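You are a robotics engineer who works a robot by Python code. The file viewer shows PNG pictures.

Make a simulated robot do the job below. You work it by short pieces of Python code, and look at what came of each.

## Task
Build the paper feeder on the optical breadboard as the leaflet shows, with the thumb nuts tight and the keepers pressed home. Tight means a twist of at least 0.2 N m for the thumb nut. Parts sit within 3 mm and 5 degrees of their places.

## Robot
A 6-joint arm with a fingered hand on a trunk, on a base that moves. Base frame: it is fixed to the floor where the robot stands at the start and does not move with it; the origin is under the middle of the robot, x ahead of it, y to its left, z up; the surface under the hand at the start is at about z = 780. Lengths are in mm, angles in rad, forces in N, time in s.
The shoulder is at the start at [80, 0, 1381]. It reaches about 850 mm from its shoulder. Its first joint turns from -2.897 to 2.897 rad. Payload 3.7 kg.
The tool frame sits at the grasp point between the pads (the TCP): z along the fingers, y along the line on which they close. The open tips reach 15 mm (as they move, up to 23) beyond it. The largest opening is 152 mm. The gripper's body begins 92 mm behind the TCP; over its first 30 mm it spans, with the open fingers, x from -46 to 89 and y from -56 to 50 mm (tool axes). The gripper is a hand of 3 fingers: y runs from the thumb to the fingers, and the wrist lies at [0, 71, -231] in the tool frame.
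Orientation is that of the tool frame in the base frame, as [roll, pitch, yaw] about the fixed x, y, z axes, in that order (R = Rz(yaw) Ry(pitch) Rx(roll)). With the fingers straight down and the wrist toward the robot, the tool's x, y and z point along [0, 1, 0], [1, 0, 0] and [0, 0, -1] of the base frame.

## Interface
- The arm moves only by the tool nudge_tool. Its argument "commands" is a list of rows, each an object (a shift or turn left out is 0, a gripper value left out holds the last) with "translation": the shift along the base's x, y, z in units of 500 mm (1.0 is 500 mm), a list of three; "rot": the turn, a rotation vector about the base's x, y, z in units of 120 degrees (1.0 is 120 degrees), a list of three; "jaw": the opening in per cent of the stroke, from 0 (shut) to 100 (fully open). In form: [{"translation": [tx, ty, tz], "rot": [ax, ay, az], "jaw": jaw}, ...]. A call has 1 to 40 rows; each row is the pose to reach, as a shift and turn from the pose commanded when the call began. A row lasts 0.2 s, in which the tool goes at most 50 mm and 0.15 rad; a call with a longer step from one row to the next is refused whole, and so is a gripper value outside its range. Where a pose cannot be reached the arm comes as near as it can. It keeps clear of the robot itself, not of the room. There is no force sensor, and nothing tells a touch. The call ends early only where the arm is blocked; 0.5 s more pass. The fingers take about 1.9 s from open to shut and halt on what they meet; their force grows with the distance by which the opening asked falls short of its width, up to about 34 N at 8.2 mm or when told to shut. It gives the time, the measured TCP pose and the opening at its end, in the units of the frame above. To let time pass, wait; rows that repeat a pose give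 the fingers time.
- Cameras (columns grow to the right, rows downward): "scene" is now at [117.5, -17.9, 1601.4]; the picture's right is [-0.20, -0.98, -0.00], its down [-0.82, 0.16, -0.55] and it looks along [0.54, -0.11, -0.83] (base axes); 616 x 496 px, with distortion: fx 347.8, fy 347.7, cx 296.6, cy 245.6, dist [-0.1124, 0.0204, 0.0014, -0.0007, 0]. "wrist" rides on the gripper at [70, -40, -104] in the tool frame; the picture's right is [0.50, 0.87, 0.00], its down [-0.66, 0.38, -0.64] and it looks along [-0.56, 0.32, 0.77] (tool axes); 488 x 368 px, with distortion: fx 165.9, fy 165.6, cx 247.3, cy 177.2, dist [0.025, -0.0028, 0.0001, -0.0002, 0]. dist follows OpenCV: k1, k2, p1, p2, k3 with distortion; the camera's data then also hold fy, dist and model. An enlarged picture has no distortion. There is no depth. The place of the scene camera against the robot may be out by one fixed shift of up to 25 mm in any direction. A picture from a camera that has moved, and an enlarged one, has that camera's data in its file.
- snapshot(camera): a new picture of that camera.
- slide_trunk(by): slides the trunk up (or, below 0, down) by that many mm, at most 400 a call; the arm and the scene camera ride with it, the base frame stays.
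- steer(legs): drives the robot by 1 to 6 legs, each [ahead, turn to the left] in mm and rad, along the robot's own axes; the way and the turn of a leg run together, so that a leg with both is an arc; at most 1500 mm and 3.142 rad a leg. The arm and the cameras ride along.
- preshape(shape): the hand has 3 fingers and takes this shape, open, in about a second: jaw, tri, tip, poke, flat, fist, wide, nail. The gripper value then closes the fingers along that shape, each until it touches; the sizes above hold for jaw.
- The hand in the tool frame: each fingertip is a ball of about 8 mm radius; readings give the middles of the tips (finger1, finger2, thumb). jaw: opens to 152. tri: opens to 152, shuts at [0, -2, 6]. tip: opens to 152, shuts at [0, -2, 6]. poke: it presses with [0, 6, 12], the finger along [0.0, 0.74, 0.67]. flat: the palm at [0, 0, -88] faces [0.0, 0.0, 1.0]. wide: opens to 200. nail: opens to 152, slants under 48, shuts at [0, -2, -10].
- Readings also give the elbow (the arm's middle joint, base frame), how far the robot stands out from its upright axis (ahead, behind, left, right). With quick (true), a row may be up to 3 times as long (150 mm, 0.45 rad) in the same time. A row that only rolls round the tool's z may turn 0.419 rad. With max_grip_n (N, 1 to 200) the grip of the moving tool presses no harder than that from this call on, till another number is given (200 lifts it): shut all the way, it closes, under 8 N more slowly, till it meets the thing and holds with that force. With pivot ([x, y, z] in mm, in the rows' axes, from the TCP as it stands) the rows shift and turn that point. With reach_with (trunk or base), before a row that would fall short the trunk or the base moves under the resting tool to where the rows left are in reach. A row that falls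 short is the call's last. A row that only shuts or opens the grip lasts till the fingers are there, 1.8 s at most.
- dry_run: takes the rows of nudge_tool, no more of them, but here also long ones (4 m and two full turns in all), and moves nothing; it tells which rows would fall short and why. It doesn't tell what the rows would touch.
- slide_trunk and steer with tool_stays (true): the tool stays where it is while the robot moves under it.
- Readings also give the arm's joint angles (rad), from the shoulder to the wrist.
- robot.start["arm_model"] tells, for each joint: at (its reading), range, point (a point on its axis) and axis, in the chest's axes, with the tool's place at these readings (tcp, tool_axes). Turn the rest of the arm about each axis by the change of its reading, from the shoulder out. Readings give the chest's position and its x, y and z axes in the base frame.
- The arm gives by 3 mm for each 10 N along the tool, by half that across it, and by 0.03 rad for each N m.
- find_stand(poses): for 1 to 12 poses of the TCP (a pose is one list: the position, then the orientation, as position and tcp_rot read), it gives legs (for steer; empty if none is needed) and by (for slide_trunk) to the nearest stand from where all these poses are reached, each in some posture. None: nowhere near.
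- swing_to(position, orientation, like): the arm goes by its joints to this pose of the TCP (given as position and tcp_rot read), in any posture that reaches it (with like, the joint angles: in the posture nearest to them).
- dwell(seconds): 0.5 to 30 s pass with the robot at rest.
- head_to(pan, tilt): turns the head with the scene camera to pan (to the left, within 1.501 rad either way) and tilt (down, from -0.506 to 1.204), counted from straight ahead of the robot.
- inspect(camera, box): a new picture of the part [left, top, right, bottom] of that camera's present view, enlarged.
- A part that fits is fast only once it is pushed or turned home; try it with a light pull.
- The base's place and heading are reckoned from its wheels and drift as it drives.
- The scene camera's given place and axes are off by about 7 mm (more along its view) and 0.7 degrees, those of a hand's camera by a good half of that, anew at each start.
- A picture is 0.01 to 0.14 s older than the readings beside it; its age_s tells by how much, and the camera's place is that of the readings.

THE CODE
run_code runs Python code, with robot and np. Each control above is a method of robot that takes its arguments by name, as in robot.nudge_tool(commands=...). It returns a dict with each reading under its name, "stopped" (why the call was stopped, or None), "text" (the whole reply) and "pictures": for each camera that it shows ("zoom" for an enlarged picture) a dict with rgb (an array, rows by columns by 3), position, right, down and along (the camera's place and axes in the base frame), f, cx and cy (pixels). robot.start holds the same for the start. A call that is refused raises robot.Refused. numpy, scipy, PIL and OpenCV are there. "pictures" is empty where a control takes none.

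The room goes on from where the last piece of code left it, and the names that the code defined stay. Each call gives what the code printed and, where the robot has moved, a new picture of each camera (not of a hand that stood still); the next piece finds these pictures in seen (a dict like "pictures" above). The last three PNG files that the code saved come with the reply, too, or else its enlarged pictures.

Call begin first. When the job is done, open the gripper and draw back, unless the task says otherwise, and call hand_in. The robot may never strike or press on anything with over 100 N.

Request:
begin()

```text
The code runs in /workdir/runs/start0.
time_s: 0.0
position: [463.3, -382.5, 1032.2]
tcp_rot: [-3.141, 0.0, 1.572]
width: 152.0
shape: jaw
fingertips: [[73.3, 41.2, 6.3], [-73.1, 41.9, 5.8], [-0.5, -84.6, 5.9]]
joint angles: [0.7, 1.354, 0.0, 0.04, -0.457, -1.929, -0.744]
elbow: [342.6, -221.0, 1341.1]
trunk travel left (down, up): [-742.0, 98.0]
robot x, y, heading: [-2.9, 0.1, -0.003]
stands out: [595.0, 268.0, 304.0, 467.0]
chest position: [0.5, 0.2, 1379.7]
chest axes: [[1.0, 0.0, 0.0], [0.0, 1.0, 0.0001], [0.0, -0.0001, 1.0]]
head pan, tilt: [-0.199, 0.983]
at 0 s; pictures: scene, wrist
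```

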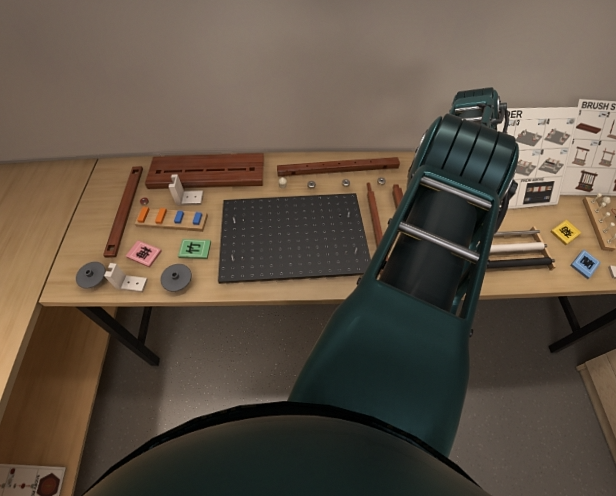

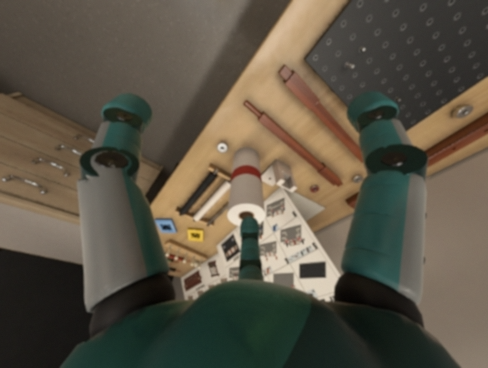

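```python
print(robot.start.keys())
print(robot.start['arm_model'])
for k,v in robot.start['pictures'].items():
    print(k,{a:b for a,b in v.items() if a!='rgb'})
r=robot.inspect(camera='scene',box=[470,80,616,220])
print(r['text'])
r=robot.inspect(camera='scene',box=[60,140,240,310])
r=robot.inspect(camera='scene',box=[210,140,410,310])
```

```text
dict_keys(['stopped', 'text', 'time_s', 'position', 'tcp_rot', 'width', 'shape', 'fingertips', 'joint angles', 'elbow', 'trunk travel left (down, up)', 'robot x, y, heading', 'stands out', 'chest position', 'chest axes', 'head pan, tilt', 'pictures', 'arm_model'])
{'at': [0.69988, 1.35525, 0.0, 0.03997, -0.4578, -1.92911, -0.74386], 'range': [[-2.86234, 2.86234], [-1.15192, 2.16421], [0.0, 0.0], [0.03491, 2.56563], [-2.86234, 2.86234], [-2.00713, 0.95993], [-3.00197, 3.00197]], 'point': [[79.9, 0.2, 98.3], [80.0, 0.2, 0.1], [156.5, -64.2, -21.8], [340.7, -219.4, -38.7], [399.1, -268.5, -87.8], [533.2, -381.4, -118.9], [488.2, -381.4, -172.5]], 'axis': [[0.0, -0.0001, -1.0], [-0.6441, -0.765, 0.0001], [0.0, 0.0, 0.0], [-0.6441, -0.765, 0.0001], [0.7532, -0.6342, -0.1746], [-0.5187, -0.7359, 0.4353], [-0.6429, 0.0001, -0.766]], 'slides': [False, False, False, False, False, False, False], 'tcp': [462.4, -381.4, -349.4], 'tool_axes': [[0.0001, 1.0, 0.0001], [1.0, -0.0001, -0.0001], [-0.0001, 0.0001, -1.0]]}
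scene {'position': array([ 117.5,  -17.9, 1601.4]), 'right': array([-1.973e-01, -9.804e-01, -1.000e-04]), 'down': array([-0.8157,  0.1642, -0.5546]), 'along': array([ 0.5438, -0.1093, -0.8321]), 'f': 347.8, 'cx': 296.6, 'cy': 245.6, 'fy': 347.7, 'dist': array([-0.1124,  0.0204,  0.0014, -0.0007,  0.    ]), 'model': 'radial', 'age_s': 0.038}
wrist {'position': array([ 421.6, -312.8, 1136.3]), 'right': array([8.663e-01, 4.996e-01, 4.000e-04]), 'down': array([ 0.3824, -0.6634,  0.6432]), 'along': array([ 0.3215, -0.557 , -0.7658]), 'f': 165.9, 'cx': 247.3, 'cy': 177.2, 'fy': 165.6, 'dist': array([ 0.025 , -0.0028,  0.0001, -0.0002,  0.    ]), 'model': 'radial', 'age_s': 0.036}
3.08 times; it has an f, cx and cy of its own
at 0 s; pictures: 002_zoom.png, 003_zoom.png, 004_zoom.png
```

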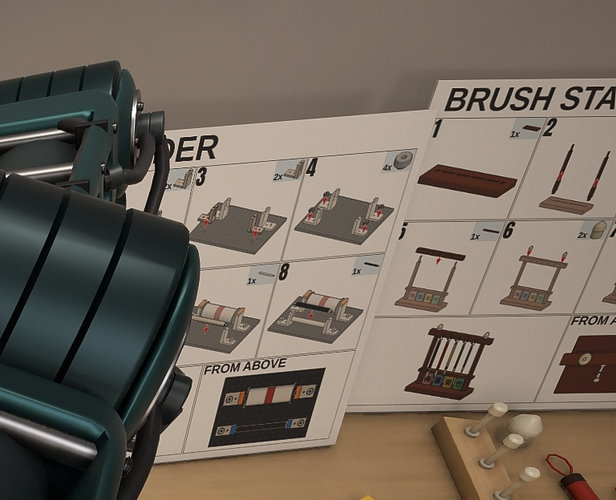

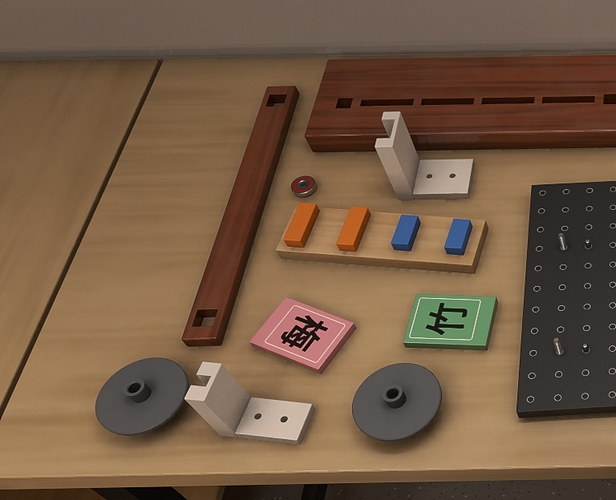

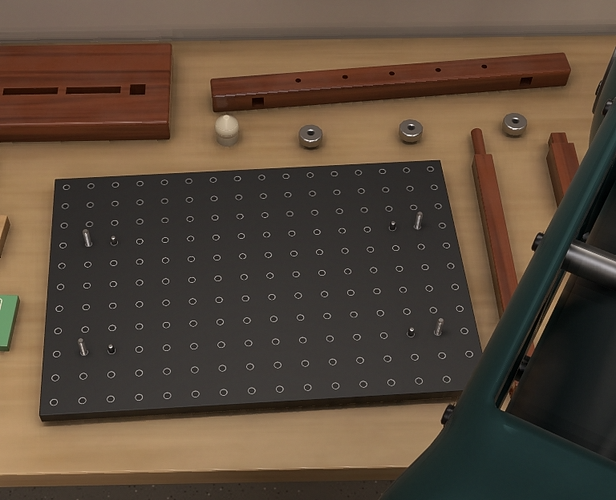

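```python
import numpy as np, cv2, math
from PIL import Image
from scipy.spatial.transform import Rotation as Rot
np.set_printoptions(precision=3,suppress=True,linewidth=160)
S={'r':robot.start}
def upd(r):
    if 'position' in r: S['r']=r
    return r
def pos(): return np.array(S['r']['position'],float)
def Rm(): return Rot.from_euler('xyz',S['r']['tcp_rot']).as_matrix()
def brief(r=None):
    r=r or S['r']
    print('t',r['time_s'],'pos',r['position'],'rot',r['tcp_rot'],'w',r['width'],'stop',r['stopped'],'q',r['joint angles'])
R0=np.array([[0,1,0],[1,0,0],[0,0,-1.]]).T
def Rdown(a): # yaw a (deg) about base z from standard
    return Rot.from_euler('z',a,degrees=True).as_matrix()@R0
def eul(R): return list(Rot.from_matrix(R).as_euler('xyz'))
r=robot.dry_run(commands=[{'translation':[-0.1,1.5,0.2]}])
print(r['text'])
print(robot.find_stand(poses=[[400,400,1100]+eul(R0)])['text'])
```

```text
would fall short: row 1 (row 1: joint 3 at its end (1 is at the shoulder); short by 756.0 mm and 0.0 rad; no clear posture reaches the last pose from here; with reach_with the robot looks for a place from which the rows are in reach)
fingertips at the last pose, as now bent (base frame): [[454.0, 441.0, 1126.0], [454.0, 295.0, 1126.0], [328.0, 368.0, 1126.0]]
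legs: None
by: None
at 0 s; pictures: scene, wrist
```

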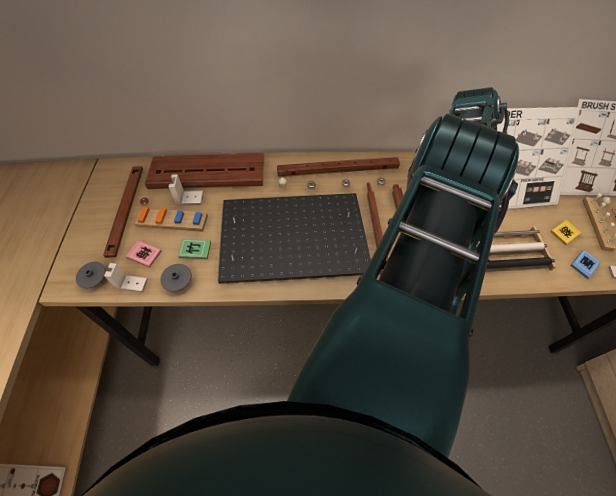

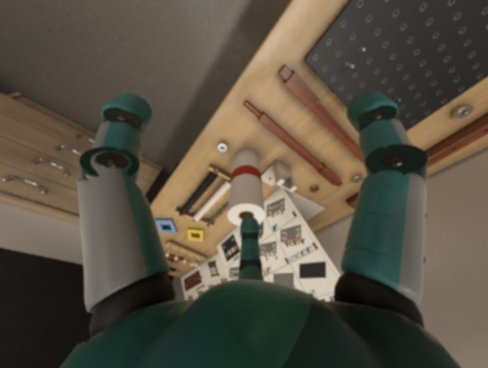

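```python
AM=robot.start['arm_model']
Q0=np.array(AM['at']); RNG=np.array(AM['range']); PT=np.array(AM['point']); AX=np.array(AM['axis'])
TCP0=np.array(AM['tcp']); TA0=np.array(AM['tool_axes']).T
IDX=[0,1,3,4,5,6]
def fk(q,full=False):
    R=np.eye(3); t=np.zeros(3); pts=[];axs=[]
    for i in IDX:
        a=AX[i]/np.linalg.norm(AX[i])
        pts.append(R@PT[i]+t); axs.append(R@a)
        Ri=Rot.from_rotvec(a*(q[i]-Q0[i])).as_matrix()
        t=R@(PT[i]-Ri@PT[i])+t; R=R@Ri
    p=R@TCP0+t; Rt=R@TA0
    if full: return p,Rt,np.array(pts),np.array(axs)
    return p,Rt
def chest(r=None):
    r=r or S['r']
    return np.array(r['chest position']),np.array(r['chest axes']).T
def ik(p,R,q0,ch=None,iters=60,lim=True):
    c,C=ch if ch is not None else chest()
    pc=C.T@(np.array(p,float)-c); Rc=C.T@R
    q=np.array(q0,float).copy()
    for it in range(iters):
        pp,RR,pts,axs=fk(q,True)
        e=np.r_[(pc-pp)/300,Rot.from_matrix(Rc@RR.T).as_rotvec()]
        if np.linalg.norm(e)<1e-4: break
        J=np.vstack([np.cross(axs,pp-pts).T/300,axs.T])
        dq=np.linalg.solve(J.T@J+1e-4*np.eye(6),J.T@e)
        m=np.abs(dq).max()
        if m>0.4: dq*=0.4/m
        q[IDX]+=dq
        if lim: q=np.clip(q,RNG[:,0],RNG[:,1])
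    return q,np.linalg.norm(e)
def ik_all(p,R,ch=None,n=24):
    sols=[]; rs=np.random.RandomState(0)
    for k in range(n):
        q0=rs.uniform(RNG[:,0],RNG[:,1]) if k else np.array(S['r']['joint angles'])
        q,e=ik(p,R,q0,ch)
        if e<1e-3 and not any(np.abs(q-s).max()<0.02 for s in sols): sols.append(q)
    return sols
print(fk(Q0))
print(fk(np.zeros(7),True))
for p in ([400,300,1032],[300,400,1032],[450,0,1000],[450,0,900],[450,0,800]):
  for a in (0,90,180,-90):
    print(p,a,ik_all(p,Rdown(a),n=12))
```

```text
(array([ 462.4, -381.4, -349.4]), array([[ 0.,  1., -0.],
       [ 1., -0.,  0.],
       [ 0., -0., -1.]]))
(array([ 173.92 ,    0.15 , -824.967]), array([[-0.   ,  0.766,  0.643],
       [ 1.   ,  0.   ,  0.   ],
       [-0.   ,  0.643, -0.766]]), array([[  79.9  ,    0.2  ,   98.3  ],
       [  79.97 ,    0.262,    0.1  ],
       [ 114.951,    0.149, -341.178],
       [  79.927,    0.195, -424.877],
       [  79.92 ,    0.187, -602.912],
       [  79.93 ,    0.17 , -672.897]]), array([[ 0., -0., -1.],
       [ 0., -1.,  0.],
       [ 0., -1.,  0.],
       [ 0., -0., -1.],
       [ 0., -1.,  0.],
       [ 0., -0., -1.]]))
[400, 300, 1032] 0 []
[400, 300, 1032] 90 []
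[400, 300, 1032] 180 [array([-0.877,  0.476,  0.   ,  1.928, -0.543, -1.866, -2.57 ])]
[400, 300, 1032] -90 [array([-0.621,  0.484,  0.   ,  1.912,  0.582, -1.885,  2.523])]
[300, 400, 1032] 0 []
[300, 400, 1032] 90 []
[300, 400, 1032] 180 [array([-1.214,  0.561,  0.   ,  1.761, -0.701, -1.938, -2.318])]
[300, 400, 1032] -90 [array([-0.982,  0.489,  0.   ,  1.902,  0.373, -1.768,  2.745])]
[450, 0, 1000] 0 []
[450, 0, 1000] 90 []
[450, 0, 1000] 180 []
[450, 0, 1000] -90 []
[450, 0, 900] 0 []
[450, 0, 900] 90 [array([-0.188,  0.261,  0.   ,  1.716, -0.766, -1.997, -1.706])]
[450, 0, 900] 180 []
[450, 0, 900] -90 [array([ 0.19 ,  0.262,  0.   ,  1.716,  0.766, -1.999,  1.704])]
[450, 0, 800] 0 []
[450, 0, 800] 90 [array([-0.188,  0.234,  0.   ,  1.373, -0.693, -1.719, -1.449])]
[450, 0, 800] 180 []
[450, 0, 800] -90 [array([ 0.19 ,  0.235,  0.   ,  1.372,  0.692, -1.721,  1.447])]
at 0 s; pictures: none, as the robot has not moved
```

```python
CMD={'p':pos(),'R':Rm()}
def sync():
    CMD['p']=pos(); CMD['R']=Rm()
def rows_for(poses):
    rows=[]
    for ps in poses:
        p,R=ps[0],ps[1]
        row={'translation':list(map(float,(np.array(p)-CMD['p'])/500)),'rot':list(map(float,Rot.from_matrix(R@CMD['R'].T).as_rotvec()/np.radians(120)))}
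        if len(ps)>2 and ps[2] is not None: row['jaw']=float(ps[2])
        rows.append(row)
    return rows
def run(poses,**kw):
    r=None
    for i in range(0,len(poses),40):
        ch=poses[i:i+40]
        r=upd(robot.nudge_tool(commands=rows_for(ch),**kw))
        if r['stopped']:
            print('STOPPED',r['stopped']); print(r['text']); sync(); return r
        CMD['p']=np.array(ch[-1][0],float); CMD['R']=ch[-1][1]
        if 'short' in r['text']: print(r['text'])
    return r
def interp(p0,R0_,p1,R1,step=40,astep=0.13):
    rv=Rot.from_matrix(R1@R0_.T).as_rotvec()
    n=int(max(1,np.ceil(np.linalg.norm(np.array(p1)-p0)/step),np.ceil(np.linalg.norm(rv)/astep)))
    return [(p0+(np.array(p1,float)-p0)*k/n,Rot.from_rotvec(rv*k/n).as_matrix()@R0_) for k in range(1,n+1)]
def check(poses,verbose=False):
    q=np.array(S['r']['joint angles'])
    for i,ps in enumerate(poses):
        q2,e=ik(ps[0],ps[1],q)
        if e>2e-3 or np.abs(q2-q).max()>0.9:
            print('check fail at',i,'of',len(poses),ps[0],'err',e,'q',q2,'prev',q); return False
        q=q2
    if verbose: print('end q',q)
    return True
def jointpath(q1,n=None):
    q0=np.array(S['r']['joint angles']); c,C=chest()
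    n=n or 10
    while True:
        out=[];ok=True; pp,RR=CMD['p'],CMD['R']
        for k in range(1,n+1):
            p,R=fk(q0+(np.array(q1)-q0)*k/n); p=c+C@p; R=C@R
            if np.linalg.norm(p-pp)>44 or Rot.from_matrix(R@RR.T).magnitude()>0.135: ok=False;break
            out.append((p,R)); pp,RR=p,R
        if ok: return out
        n+=2
q1=np.array(S['r']['joint angles']); q1[0]=-0.75; q1[1]=1.15; q1[3]=0.35; q1[5]=-1.9
ps=jointpath(q1)
print(len(ps),[np.round(p[0]) for p in ps[::4]],ps[-1])
print(robot.dry_run(commands=rows_for(ps))['text'])
r=run(ps); brief()
```

```text
20 [array([ 491., -353., 1027.]), array([ 580., -223., 1017.]), array([ 628.,  -71., 1008.]), array([630.,  90., 998.]), array([585., 245., 990.])] (array([522.133, 349.851, 983.188]), array([[-0.99 ,  0.103,  0.093],
       [ 0.112,  0.99 ,  0.091],
       [-0.083,  0.101, -0.991]]))
every row is in reach
fingertips at the last pose, as now bent (base frame): [[454.0, 401.0, 975.0], [598.0, 385.0, 987.0], [513.0, 268.0, 968.0]]
time_s: 2.7
position: [632.7, -32.9, 1006.7]
tcp_rot: [3.092, 0.045, 2.298]
width: 152.0
shape: jaw
fingertips: [[73.3, 41.2, 6.3], [-73.1, 41.9, 5.8], [-0.5, -84.6, 5.9]]
joint angles: [-0.024, 1.237, 0.0, 0.232, -0.461, -1.934, -0.75]
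elbow: [414.6, 9.2, 1299.4]
out of reach, approached as far as the arm can: row 11 (row 11: the arm is stretched; short by 41.0 mm and 0.07 rad)
joints allow a turn about the tool's z of: [0.0, -2.094]
trunk travel left (down, up): [-742.0, 98.0]
robot x, y, heading: [-2.9, 0.1, -0.003]
stands out: [725.0, 268.0, 304.0, 304.0]
chest position: [1.1, -1.8, 1381.2]
chest axes: [[1.0, 0.0, 0.0], [0.0, 1.0, 0.0008], [0.0, -0.0008, 1.0]]
head pan, tilt: [-0.199, 0.983]
t 2.7 pos [632.7, -32.9, 1006.7] rot [3.092, 0.045, 2.298] w 152.0 stop None q [-0.024, 1.237, 0.0, 0.232, -0.461, -1.934, -0.75]
at 3 s; pictures: scene, wrist
```

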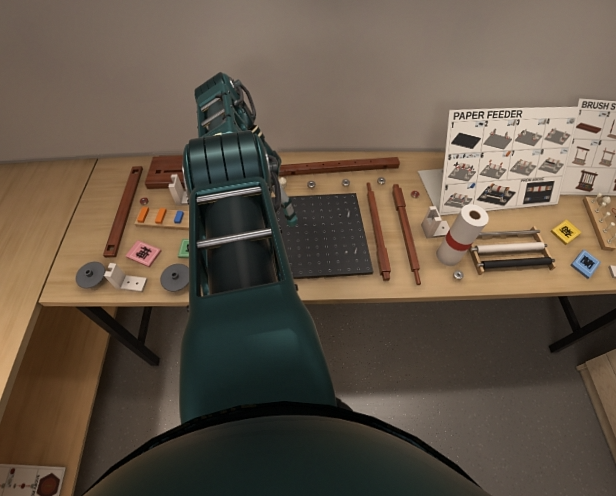

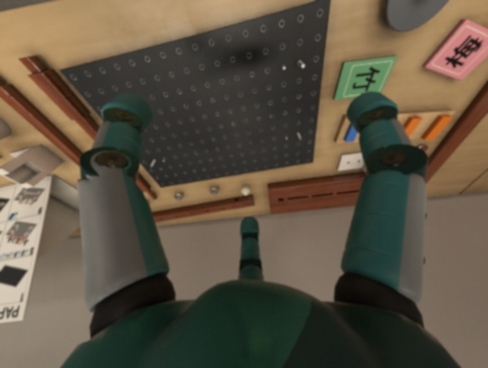

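```python
sync()
r=upd(robot.head_to(pan=-0.75,tilt=0.72))
print(r['pictures'].keys())
```

```text
dict_keys([])
at 4 s; pictures: scene, wrist
```

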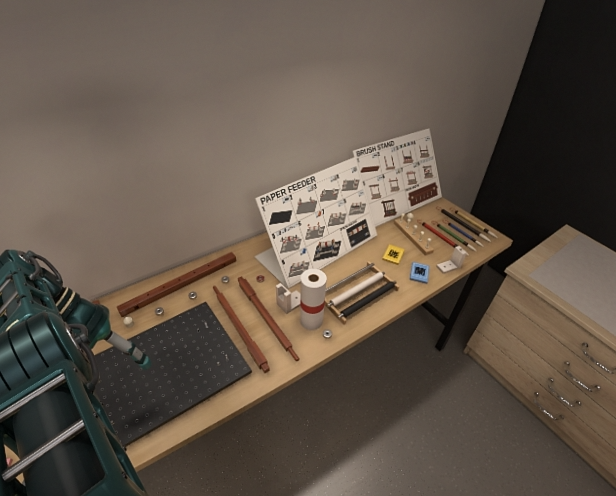

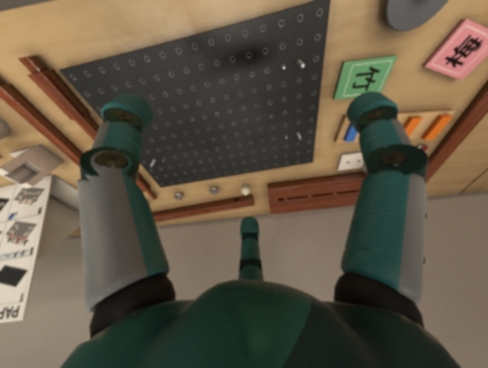

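```python
r=robot.inspect(camera='scene',box=[250,155,385,290])
r=robot.inspect(camera='scene',box=[250,250,410,350])
r=robot.inspect(camera='scene',box=[380,190,520,300])
```

```text
at 4 s; pictures: 013_zoom.png, 014_zoom.png, 015_zoom.png
```

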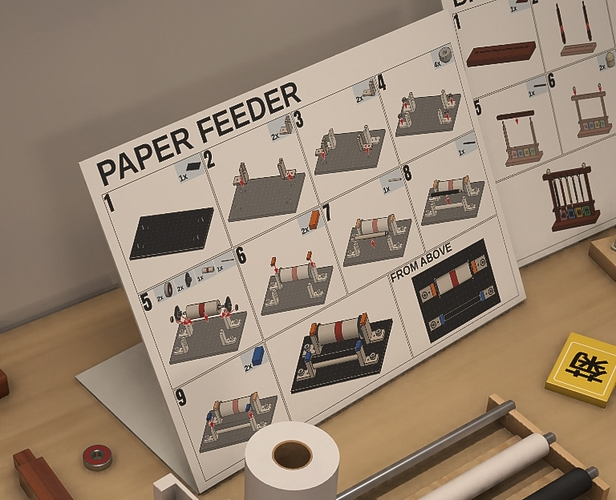

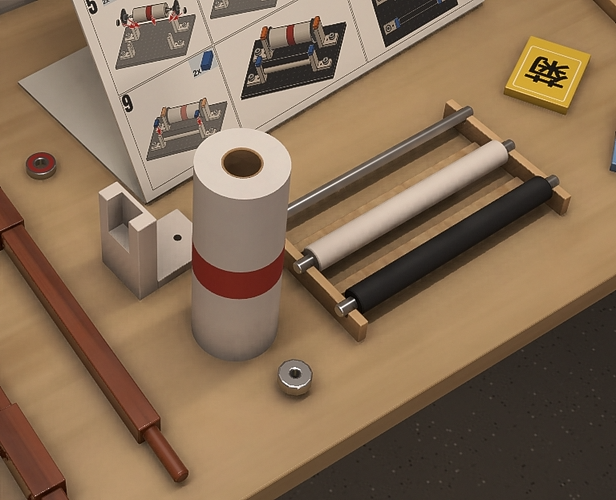

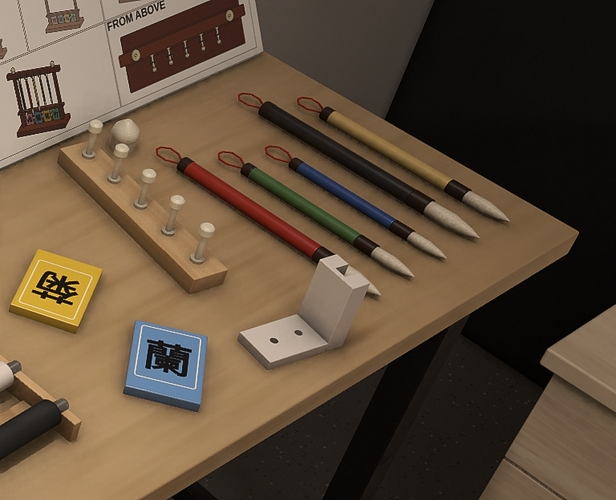

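```python
def zoom(box,name=None,cam='scene',scale=1):
    r=robot.inspect(camera=cam,box=[int(b) for b in box]); z=r['pictures']['zoom']
    if name:
        im=Image.fromarray(z['rgb'])
        if scale!=1: im=im.resize((int(im.width*scale),int(im.height*scale)),Image.LANCZOS)
        im.save(name)
    return z
z=zoom([262,185,332,245],'a.png',scale=2); print(z['rgb'].shape,z['f'])
z=zoom([305,165,375,228],'b.png',scale=2)
z=zoom([275,215,378,285],'c.png',scale=2)
```

```text
(500, 616, 3) 2882.6
at 4 s; pictures: a.png, b.png, c.png
```

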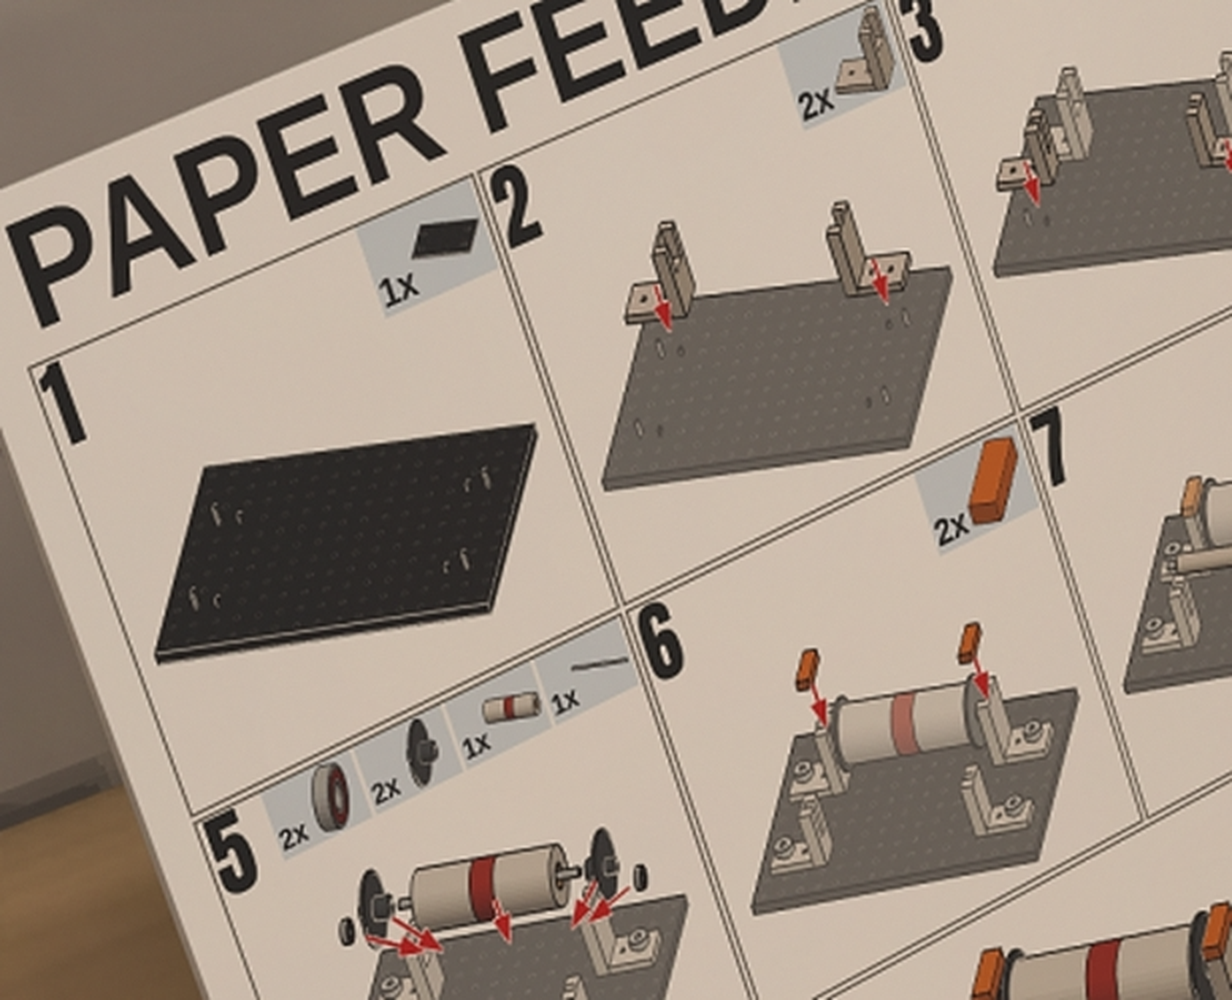

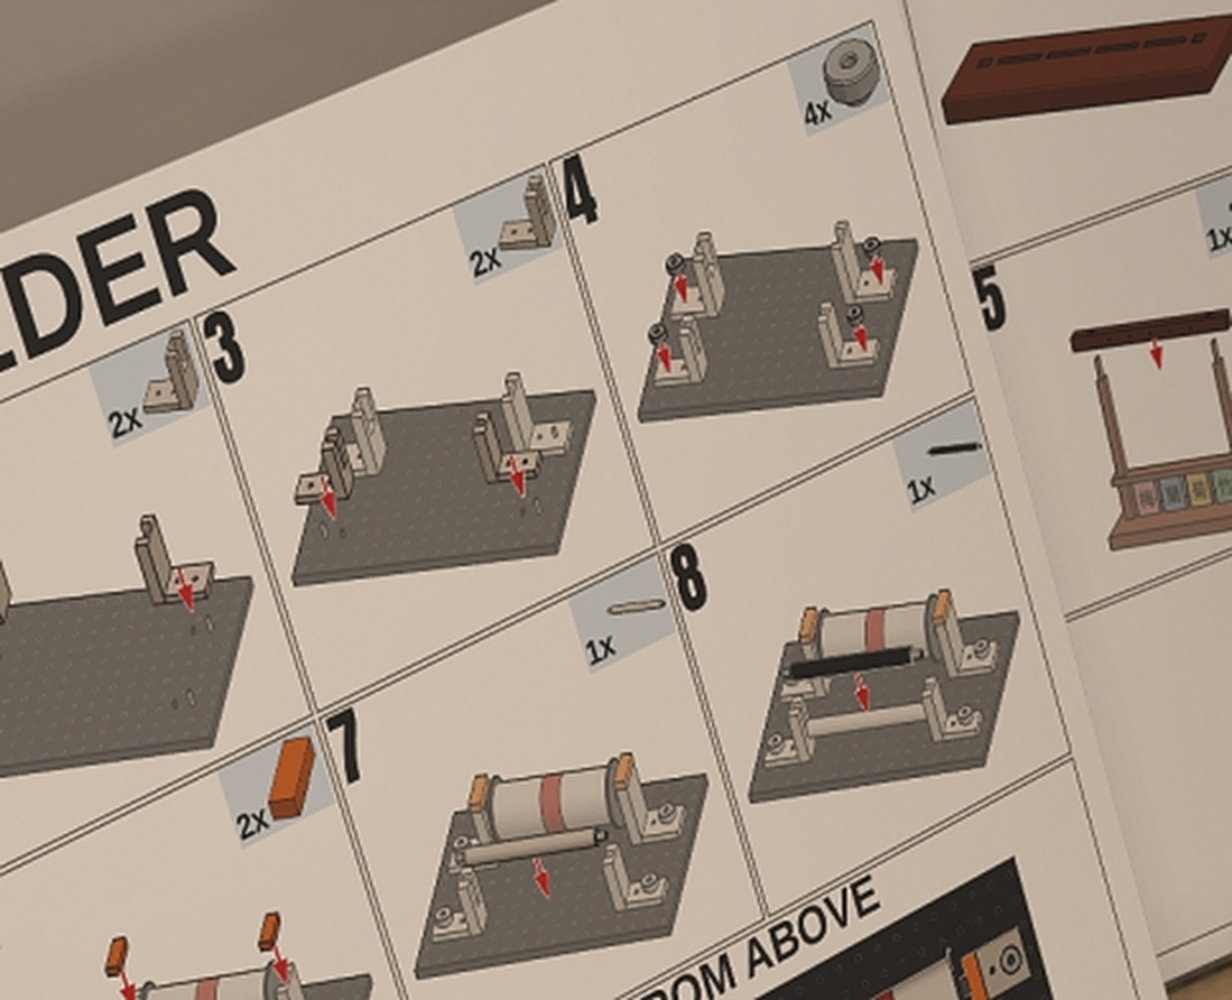

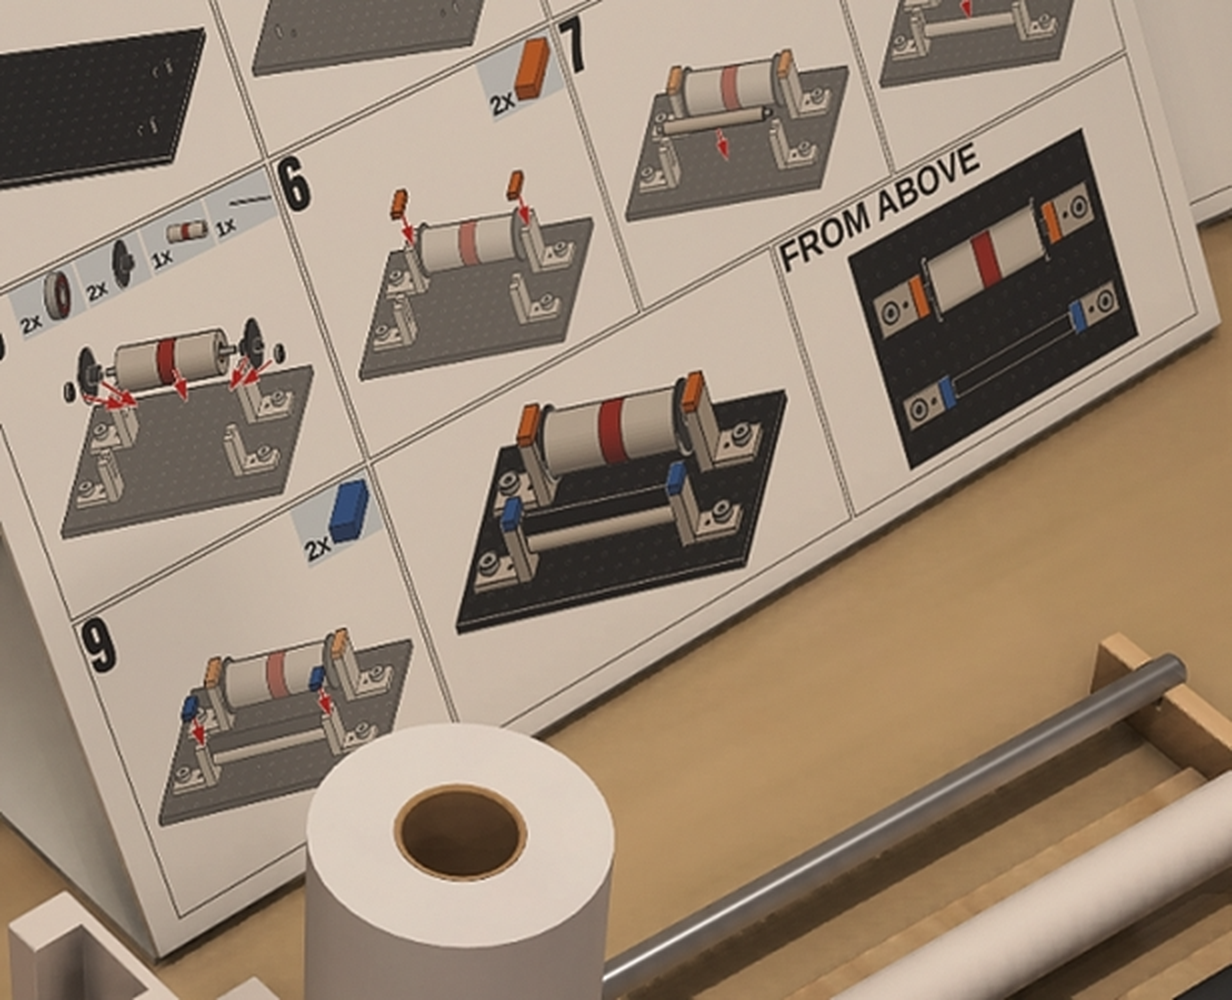

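```python
import time
def zs(box,name,scale=2,cam='scene'): return zoom(box,name,cam,scale)
z=zs([274,212,312,250],'a.png')
z=zs([308,232,346,266],'b.png')
z=zs([336,212,376,254],'c.png')
```

```text
at 4 s; pictures: a.png, b.png, c.png
```

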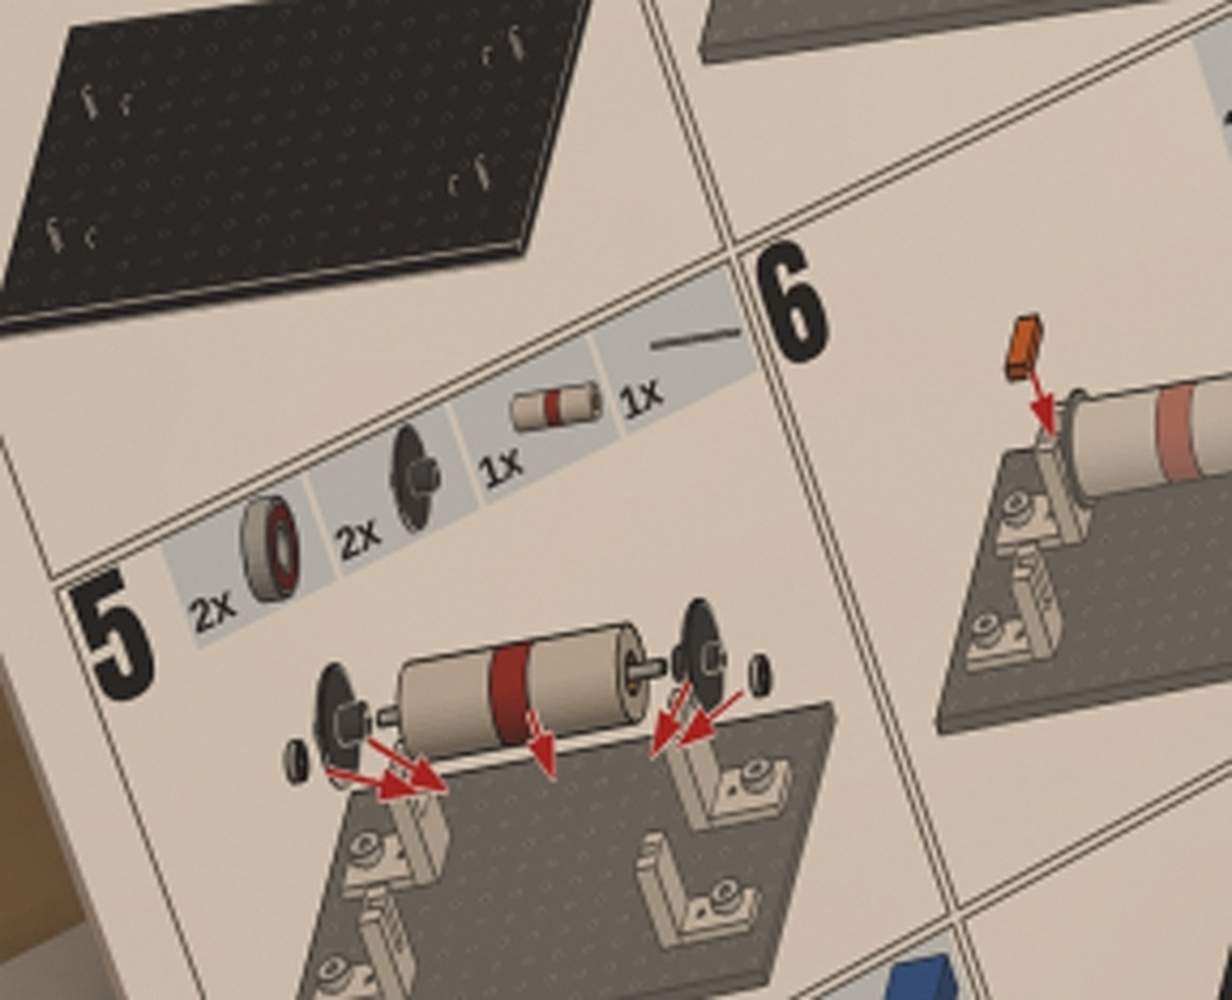

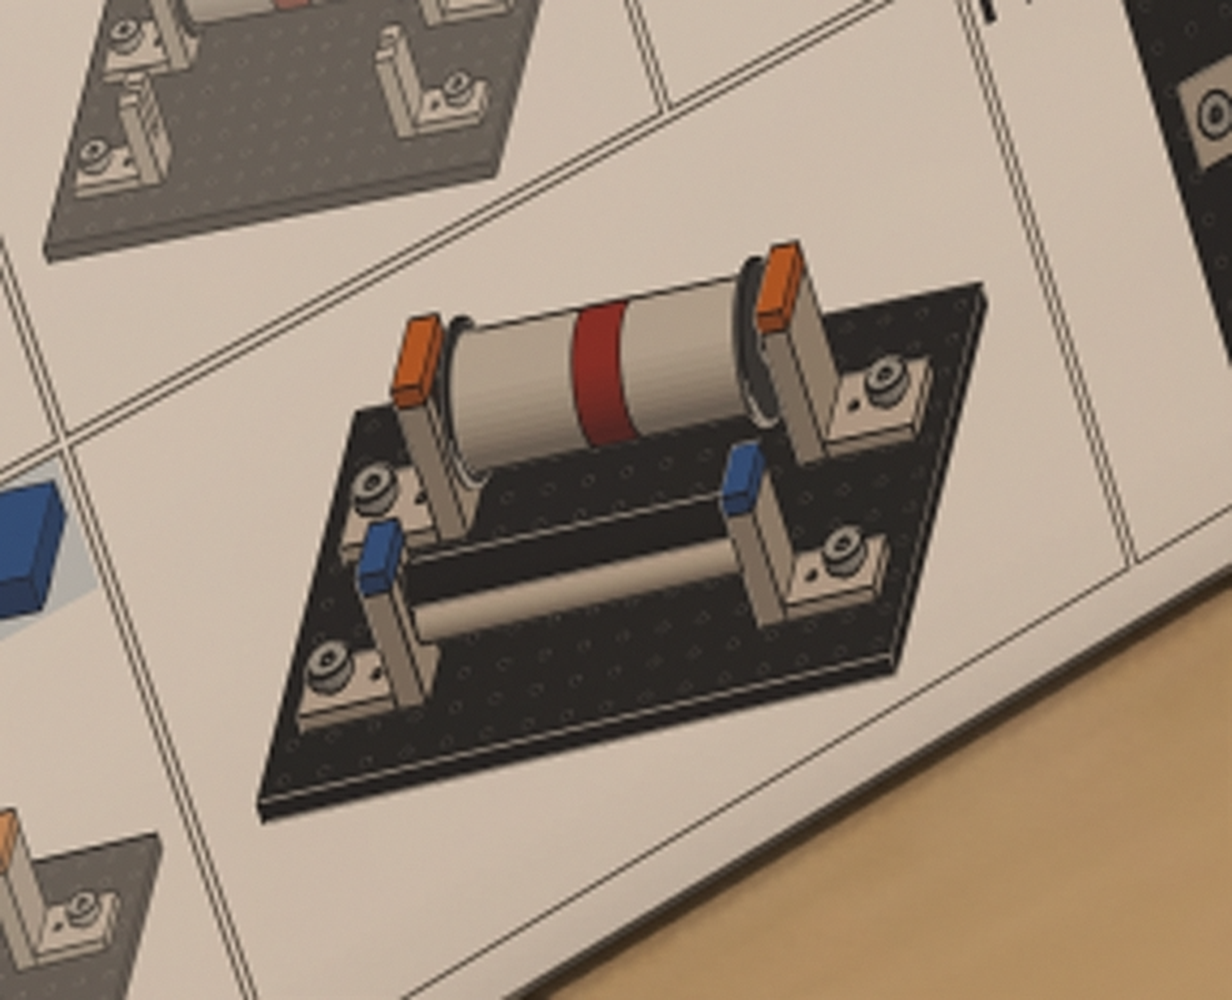

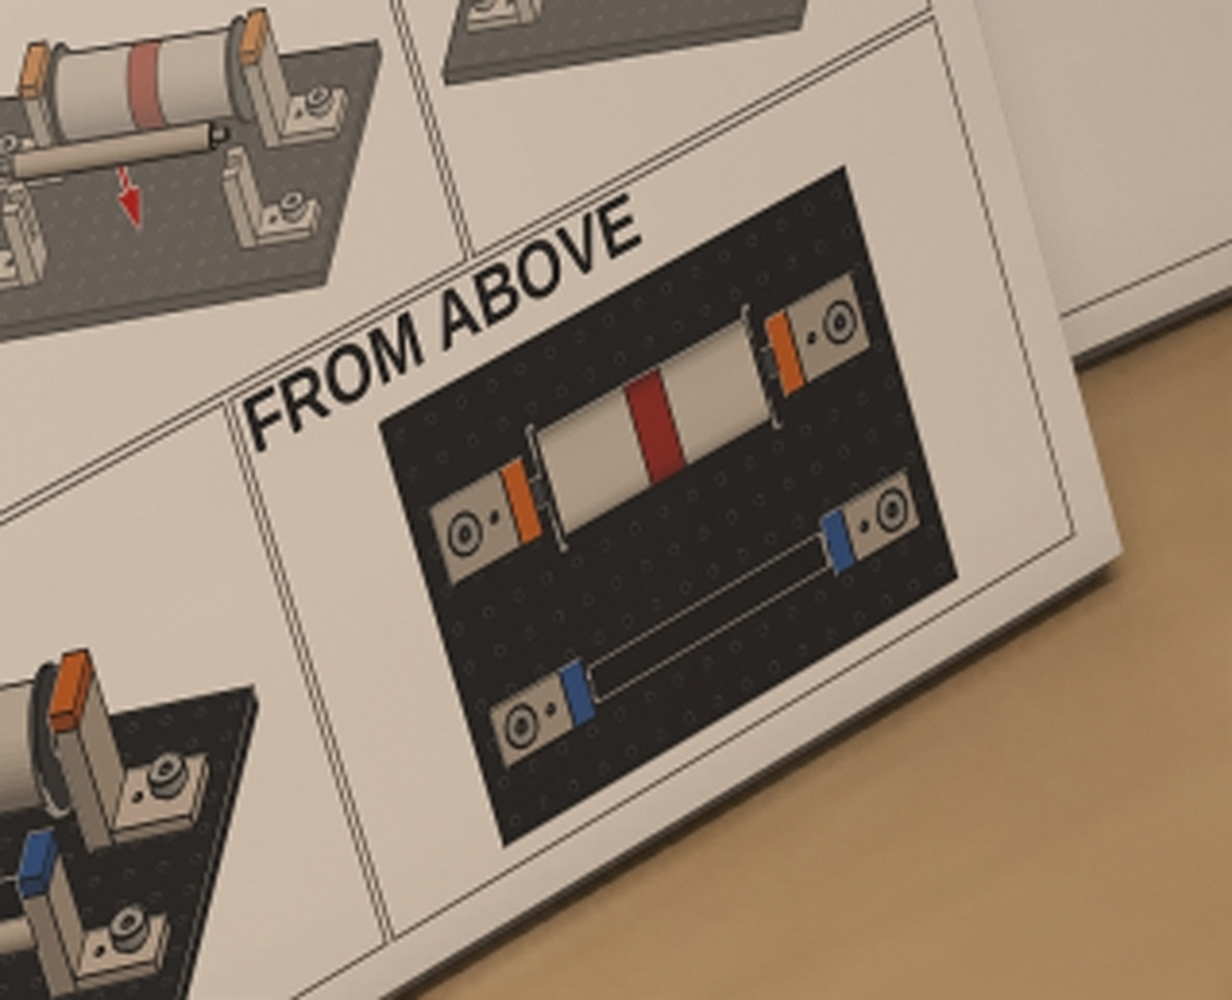

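```python
def camR(c):
    M=np.array([c['right'],c['down'],c['along']],float).T
    U,_,Vt=np.linalg.svd(M); return U@Vt
def ray(c,u,v):
    K=np.array([[c['f'],0,c['cx']],[0,c.get('fy',c['f']),c['cy']],[0,0,1.]])
    d=np.array(c['dist'],float) if c.get('dist') is not None else np.zeros(5)
    xy=cv2.undistortPointsIter(np.array([[[u,v]]],float),K,d,None,None,(3,50,1e-9))[0,0]
    w=camR(c)@np.r_[xy,1]; return w/np.linalg.norm(w)
def hit(c,u,v,z):
    d=ray(c,u,v); o=np.array(c['position'],float); return o+d*(z-o[2])/d[2]
def proj(c,P):
    P=np.atleast_2d(np.array(P,float))
    K=np.array([[c['f'],0,c['cx']],[0,c.get('fy',c['f']),c['cy']],[0,0,1.]])
    d=np.array(c['dist'],float) if c.get('dist') is not None else np.zeros(5)
    X=(P-np.array(c['position']))@camR(c)
    return cv2.projectPoints(X,np.zeros(3),np.zeros(3),K,d)[0][:,0]
c0=robot.start['pictures']['scene']
for n,(u,v) in dict(bFL=(223,200),bFR=(356,194),bNR=(373,273),bNL=(219,281),tabNL=(41,302),tabFL=(99,158),tabN=(600,291),tabF=(400,151),flange1=(92,274),flange2=(176,278),shortL=(130,284),tallL=(190,197),keep=(172,218),bear=(144,201),nut1=(311,185),nut3=(381,181)).items(): print(n,hit(c0,u,v,780))
c1=robot.snapshot(camera='scene')['pictures']['scene']
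for n,(u,v) in dict(roll=(312,322),nut=(327,335),tallR=(290,305),bear=(260,279),shortR=(452,265),rack=(360,295),tabR=(512,243),leaf=(286,288)).items(): print(n,hit(c1,u,v,780))
print({a:b for a,b in z.items() if a!='rgb'})
print({a:b for a,b in c1.items() if a!='rgb'})
```

```text
bFL [868.373  66.395 780.   ]
bFR [ 810.105 -349.442  780.   ]
bNR [ 525.858 -311.417  780.   ]
bNL [583.767  99.961 780.   ]
tabNL [611.674 590.36  780.   ]
tabFL [1167.487  496.677  780.   ]
tabN [ 333.205 -942.092  780.   ]
tabF [ 978.187 -565.861  780.   ]
flange1 [674.15  453.405 780.   ]
flange2 [615.517 215.009 780.   ]
shortL [621.089 341.368 780.   ]
tallL [903.128 169.274 780.   ]
keep [828.442 226.097 780.   ]
bear [918.057 316.868 780.   ]
nut1 [ 875.605 -217.772  780.   ]
nut3 [ 849.674 -447.809  780.   ]
roll [ 531.857 -529.349  780.   ]
nut [ 470.002 -528.653  780.   ]
tallR [ 623.822 -524.763  780.   ]
bear [ 773.207 -525.339  780.   ]
shortR [  362.49  -1061.713   780.   ]
rack [ 501.313 -714.726  780.   ]
tabR [  254.124 -1354.314   780.   ]
leaf [ 684.611 -562.289  780.   ]
{'position': array([ 109.9,  -74.3, 1626.8]), 'right': array([-0.681, -0.732,  0.   ]), 'down': array([-0.484,  0.45 , -0.75 ]), 'along': array([ 0.549, -0.511, -0.661]), 'f': 4110.4, 'cx': -398.3, 'cy': 400.8, 'age_s': 0.023}
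{'position': array([ 109.9,  -74.3, 1626.8]), 'right': array([-0.681, -0.732,  0.   ]), 'down': array([-0.484,  0.45 , -0.75 ]), 'along': array([ 0.549, -0.511, -0.661]), 'f': 347.8, 'cx': 296.6, 'cy': 245.6, 'fy': 347.7, 'dist': array([-0.112,  0.02 ,  0.001, -0.001,  0.   ]), 'model': 'radial', 'age_s': 0.023}
at 4 s; pictures: none, as the robot has not moved
```

```python
_p0,_R0,_pts,_axs=fk(np.zeros(7),True)
SH=_pts[1].copy(); EL=_pts[2]; WR=_pts[4]
def _R(ax,a): return Rot.from_rotvec(np.array(ax,float)*a).as_matrix()
W_T=_R0.T@(WR-_p0); print('wrist in tool',W_T)
U=(EL-SH)[[0,2]]; Fv=(WR-EL)[[0,2]]; LU=np.linalg.norm(U); LF=np.linalg.norm(Fv)
aU=np.arctan2(U[0],-U[1]); aF=np.arctan2(Fv[0],-Fv[1])
def aik(p,R,ch=None,lim=True,marg=0.0):
    c,C=ch if ch is not None else chest()
    pc=C.T@(np.array(p,float)-c); Rc=C.T@R
    w=pc+Rc@W_T-SH
    out=[]
    q0=-np.arctan2(w[1],w[0]); r=np.hypot(w[0],w[1]); d=np.linalg.norm(w)
    cs=(d*d-LU*LU-LF*LF)/(2*LU*LF)
    if abs(cs)>1: return out
    for sg in (1,-1):
        g=sg*np.arccos(cs)
        q3=g-(aF-aU)
        th=np.arctan2(r,-w[2])-np.arctan2(LF*np.sin(g),LU+LF*np.cos(g))
        q1=th-aU
        R3=_R([0,0,-1],q0)@_R([0,-1,0],q1+q3)
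        M=R3.T@Rc@_R0.T
        b=np.arccos(np.clip(M[2,2],-1,1))
        for s2 in (1,-1):
            bb=s2*b
            a=np.arctan2(M[1,2]*s2,M[0,2]*s2); cc=np.arctan2(M[2,1]*s2,-M[2,0]*s2)
            q=np.array([q0,q1,0,q3,-a,-bb,-cc])
            m=np.min(np.minimum(q-RNG[:,0],RNG[:,1]-q)[IDX])
            if (not lim) or m>=marg: out.append(q)
    return out
print(aik(pos(),Rm()),S['r']['joint angles'])
CH0=(np.array([0,0,0.]),np.eye(3))
for dz in (-660,-580,-500,-420):
    print('dz',dz)
    for r_ in (250,300,350,400,450,500,550,600,650,700):
        s=''
        for a in range(-180,181,5):
            so=aik([r_,0,dz],Rdown(a),CH0,marg=0.03)
            so1=[q for q in so if q[3]>0.35]
            s+=('.' if not so1 else ('#' if so1[0][5]<0 else '+'))
        print('%4d'%r_,s)
```

```text
wrist in tool [   0.035   70.771 -230.512]
[array([-0.024,  1.202,  0.   ,  0.312, -0.467, -1.972, -0.772]), array([-0.024,  1.269,  0.   ,  0.158, -0.453, -1.894, -0.731])] [-0.024, 1.237, 0.0, 0.232, -0.461, -1.932, -0.752]
dz -660
 250 .###########################.................###########################.
 300 .############################...............############################.
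 350 .##############################...........##############################.
 400 .#######################################################################.
 450 .############################...............############################.
 500 .##################...................................##################.
 550 .#########.....................................................#########.
 600 .........................................................................
 650 .........................................................................
 700 .........................................................................
dz -580
 250 .####################...............................####################.
 300 ..###################...............................###################..
 350 ..####################.............................####################..
 400 ..#####################...........................#####################..
 450 ..#######################.......................#######################..
 500 ..#####################################################################..
 550 ..####################.............................####################..
 600 ..############.............................................############..
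 650 .........................................................................
 700 .........................................................................
dz -500
 250 ..##############.........................................##############..
 300 ..###############.......................................###############..
 350 ..###############.......................................###############..
 400 ..################.....................................################..
 450 ..#################...................................#################..
 500 ..###################...............................###################..
 550 ..######################.........................######################..
 600 ..####################.............................####################..
 650 ..###########...............................................###########..
 700 .........................................................................
dz -420
 250 .........................................................................
 300 .........###.................................................###.........
 350 ..##########.................................................##########..
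 400 ...##########...............................................##########...
 450 ...############...........................................############...
 500 ...#############.........................................#############...
 550 ..#################...................................#################..
 600 ..####################.............................####################..
 650 ..#################...................................#################..
 700 ..########.....................................................########..
at 4 s; pictures: none, as the robot has not moved
```

```python
def qnow(): return np.array(S['r']['joint angles'])
def near(sols,q):
    if not sols: return None
    return min(sols,key=lambda s:np.abs(s-q).sum())
def check(poses,marg=0.01,verbose=False,ch=None,q=None):
    q=qnow() if q is None else q
    for i,ps in enumerate(poses):
        s=near([x for x in aik(ps[0],ps[1],ch,marg=marg) if x[3]>0.23],q)
        if s is None or np.abs(s-q).max()>0.7:
            print('check fail at',i,'of',len(poses),np.round(ps[0]),'s',s,'prev',q,'all',aik(ps[0],ps[1],ch,lim=False)); return False
        q=s
    if verbose: print('end q',q)
    return True
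def move(p=None,R=None,jaw=None,step=35,astep=0.12,hold=0,chk=True,**kw):
    p=CMD['p'] if p is None else np.array(p,float); R=CMD['R'] if R is None else R
    ps=interp(CMD['p'],CMD['R'],p,R,step,astep)
    ps+= [ps[-1]]*hold
    if chk and not check(ps): raise RuntimeError('unreachable')
    return run([(a,b,jaw) for a,b in ps],**kw)
def trunk(by,**kw):
    r=upd(robot.slide_trunk(by=float(by),**kw)); sync(); return r
r=trunk(95); brief()
tgt=np.array([480,0,1020.]); 
print(aik(tgt,Rdown(120)))
q1=aik(tgt,Rdown(120))[0]
r=upd(robot.swing_to(position=list(tgt),orientation=eul(Rdown(120)),like=list(q1))); sync(); print(r['text'])
r=upd(robot.head_to(pan=0,tilt=1.2))
```

```text
t 5.8 pos [634.9, -32.6, 1100.6] rot [3.088, 0.043, 2.298] w 152.0 stop None q [-0.023, 1.237, 0.0, 0.239, -0.463, -1.939, -0.756]
[array([-0.165,  0.268,  0.   ,  1.818, -0.659, -1.753, -2.165])]
time_s: 8.9
position: [480.7, -0.4, 1020.1]
tcp_rot: [3.14, -0.003, -2.613]
width: 152.0
shape: jaw
fingertips: [[73.3, 41.2, 6.3], [-73.1, 41.9, 5.8], [-0.5, -84.6, 5.9]]
joint angles: [-0.166, 0.265, 0.0, 1.806, -0.656, -1.742, -2.159]
elbow: [202.7, 19.6, 1158.5]
trunk travel left (down, up): [-837.0, 3.0]
robot x, y, heading: [-2.9, 0.1, -0.003]
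stands out: [535.0, 268.0, 304.0, 304.0]
chest position: [1.0, -0.2, 1475.6]
chest axes: [[1.0, 0.0, 0.0], [0.0, 1.0, 0.0], [0.0, 0.0, 1.0]]
head pan, tilt: [-0.749, 0.723]
at 10 s; pictures: scene, wrist
```

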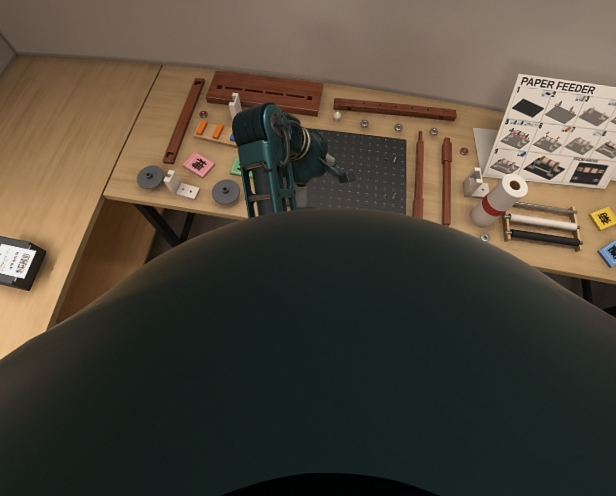

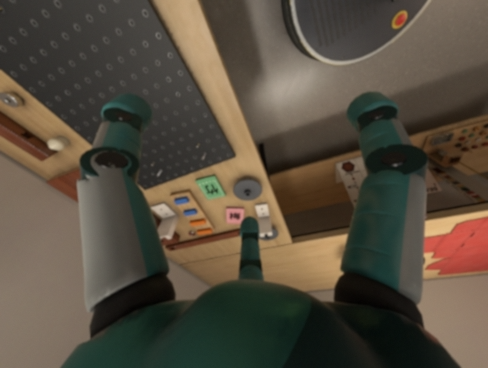

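```python
def snap(cam='scene',name=None,scale=1):
    c=robot.snapshot(camera=cam)['pictures'][cam]
    if name:
        im=Image.fromarray(c['rgb'])
        if scale!=1: im=im.resize((int(im.width*scale),int(im.height*scale)),Image.LANCZOS)
        im.save(name)
    return c
print(seen['scene']['position'],seen['scene']['along'])
for t,n in ((1.0,'a.png'),(0.8,'b.png'),(0.6,'c.png')):
    r=upd(robot.head_to(pan=0,tilt=t)); c=snap('scene',n); print(t,c['position'],c['along'],r['head pan, tilt'])
```

```text
[  98.    0. 1679.] [ 0.361  0.    -0.932]
1.0 [ 117.7    0.  1694.8] [ 0.541  0.001 -0.841] [0.002, 0.998]
0.8 [ 133.8    0.1 1713.9] [ 0.697  0.001 -0.717] [0.002, 0.799]
0.6 [ 145.7    0.1 1735.6] [ 0.824  0.001 -0.567] [0.002, 0.602]
at 14 s; pictures: scene, wrist, a.png, b.png, c.png
```

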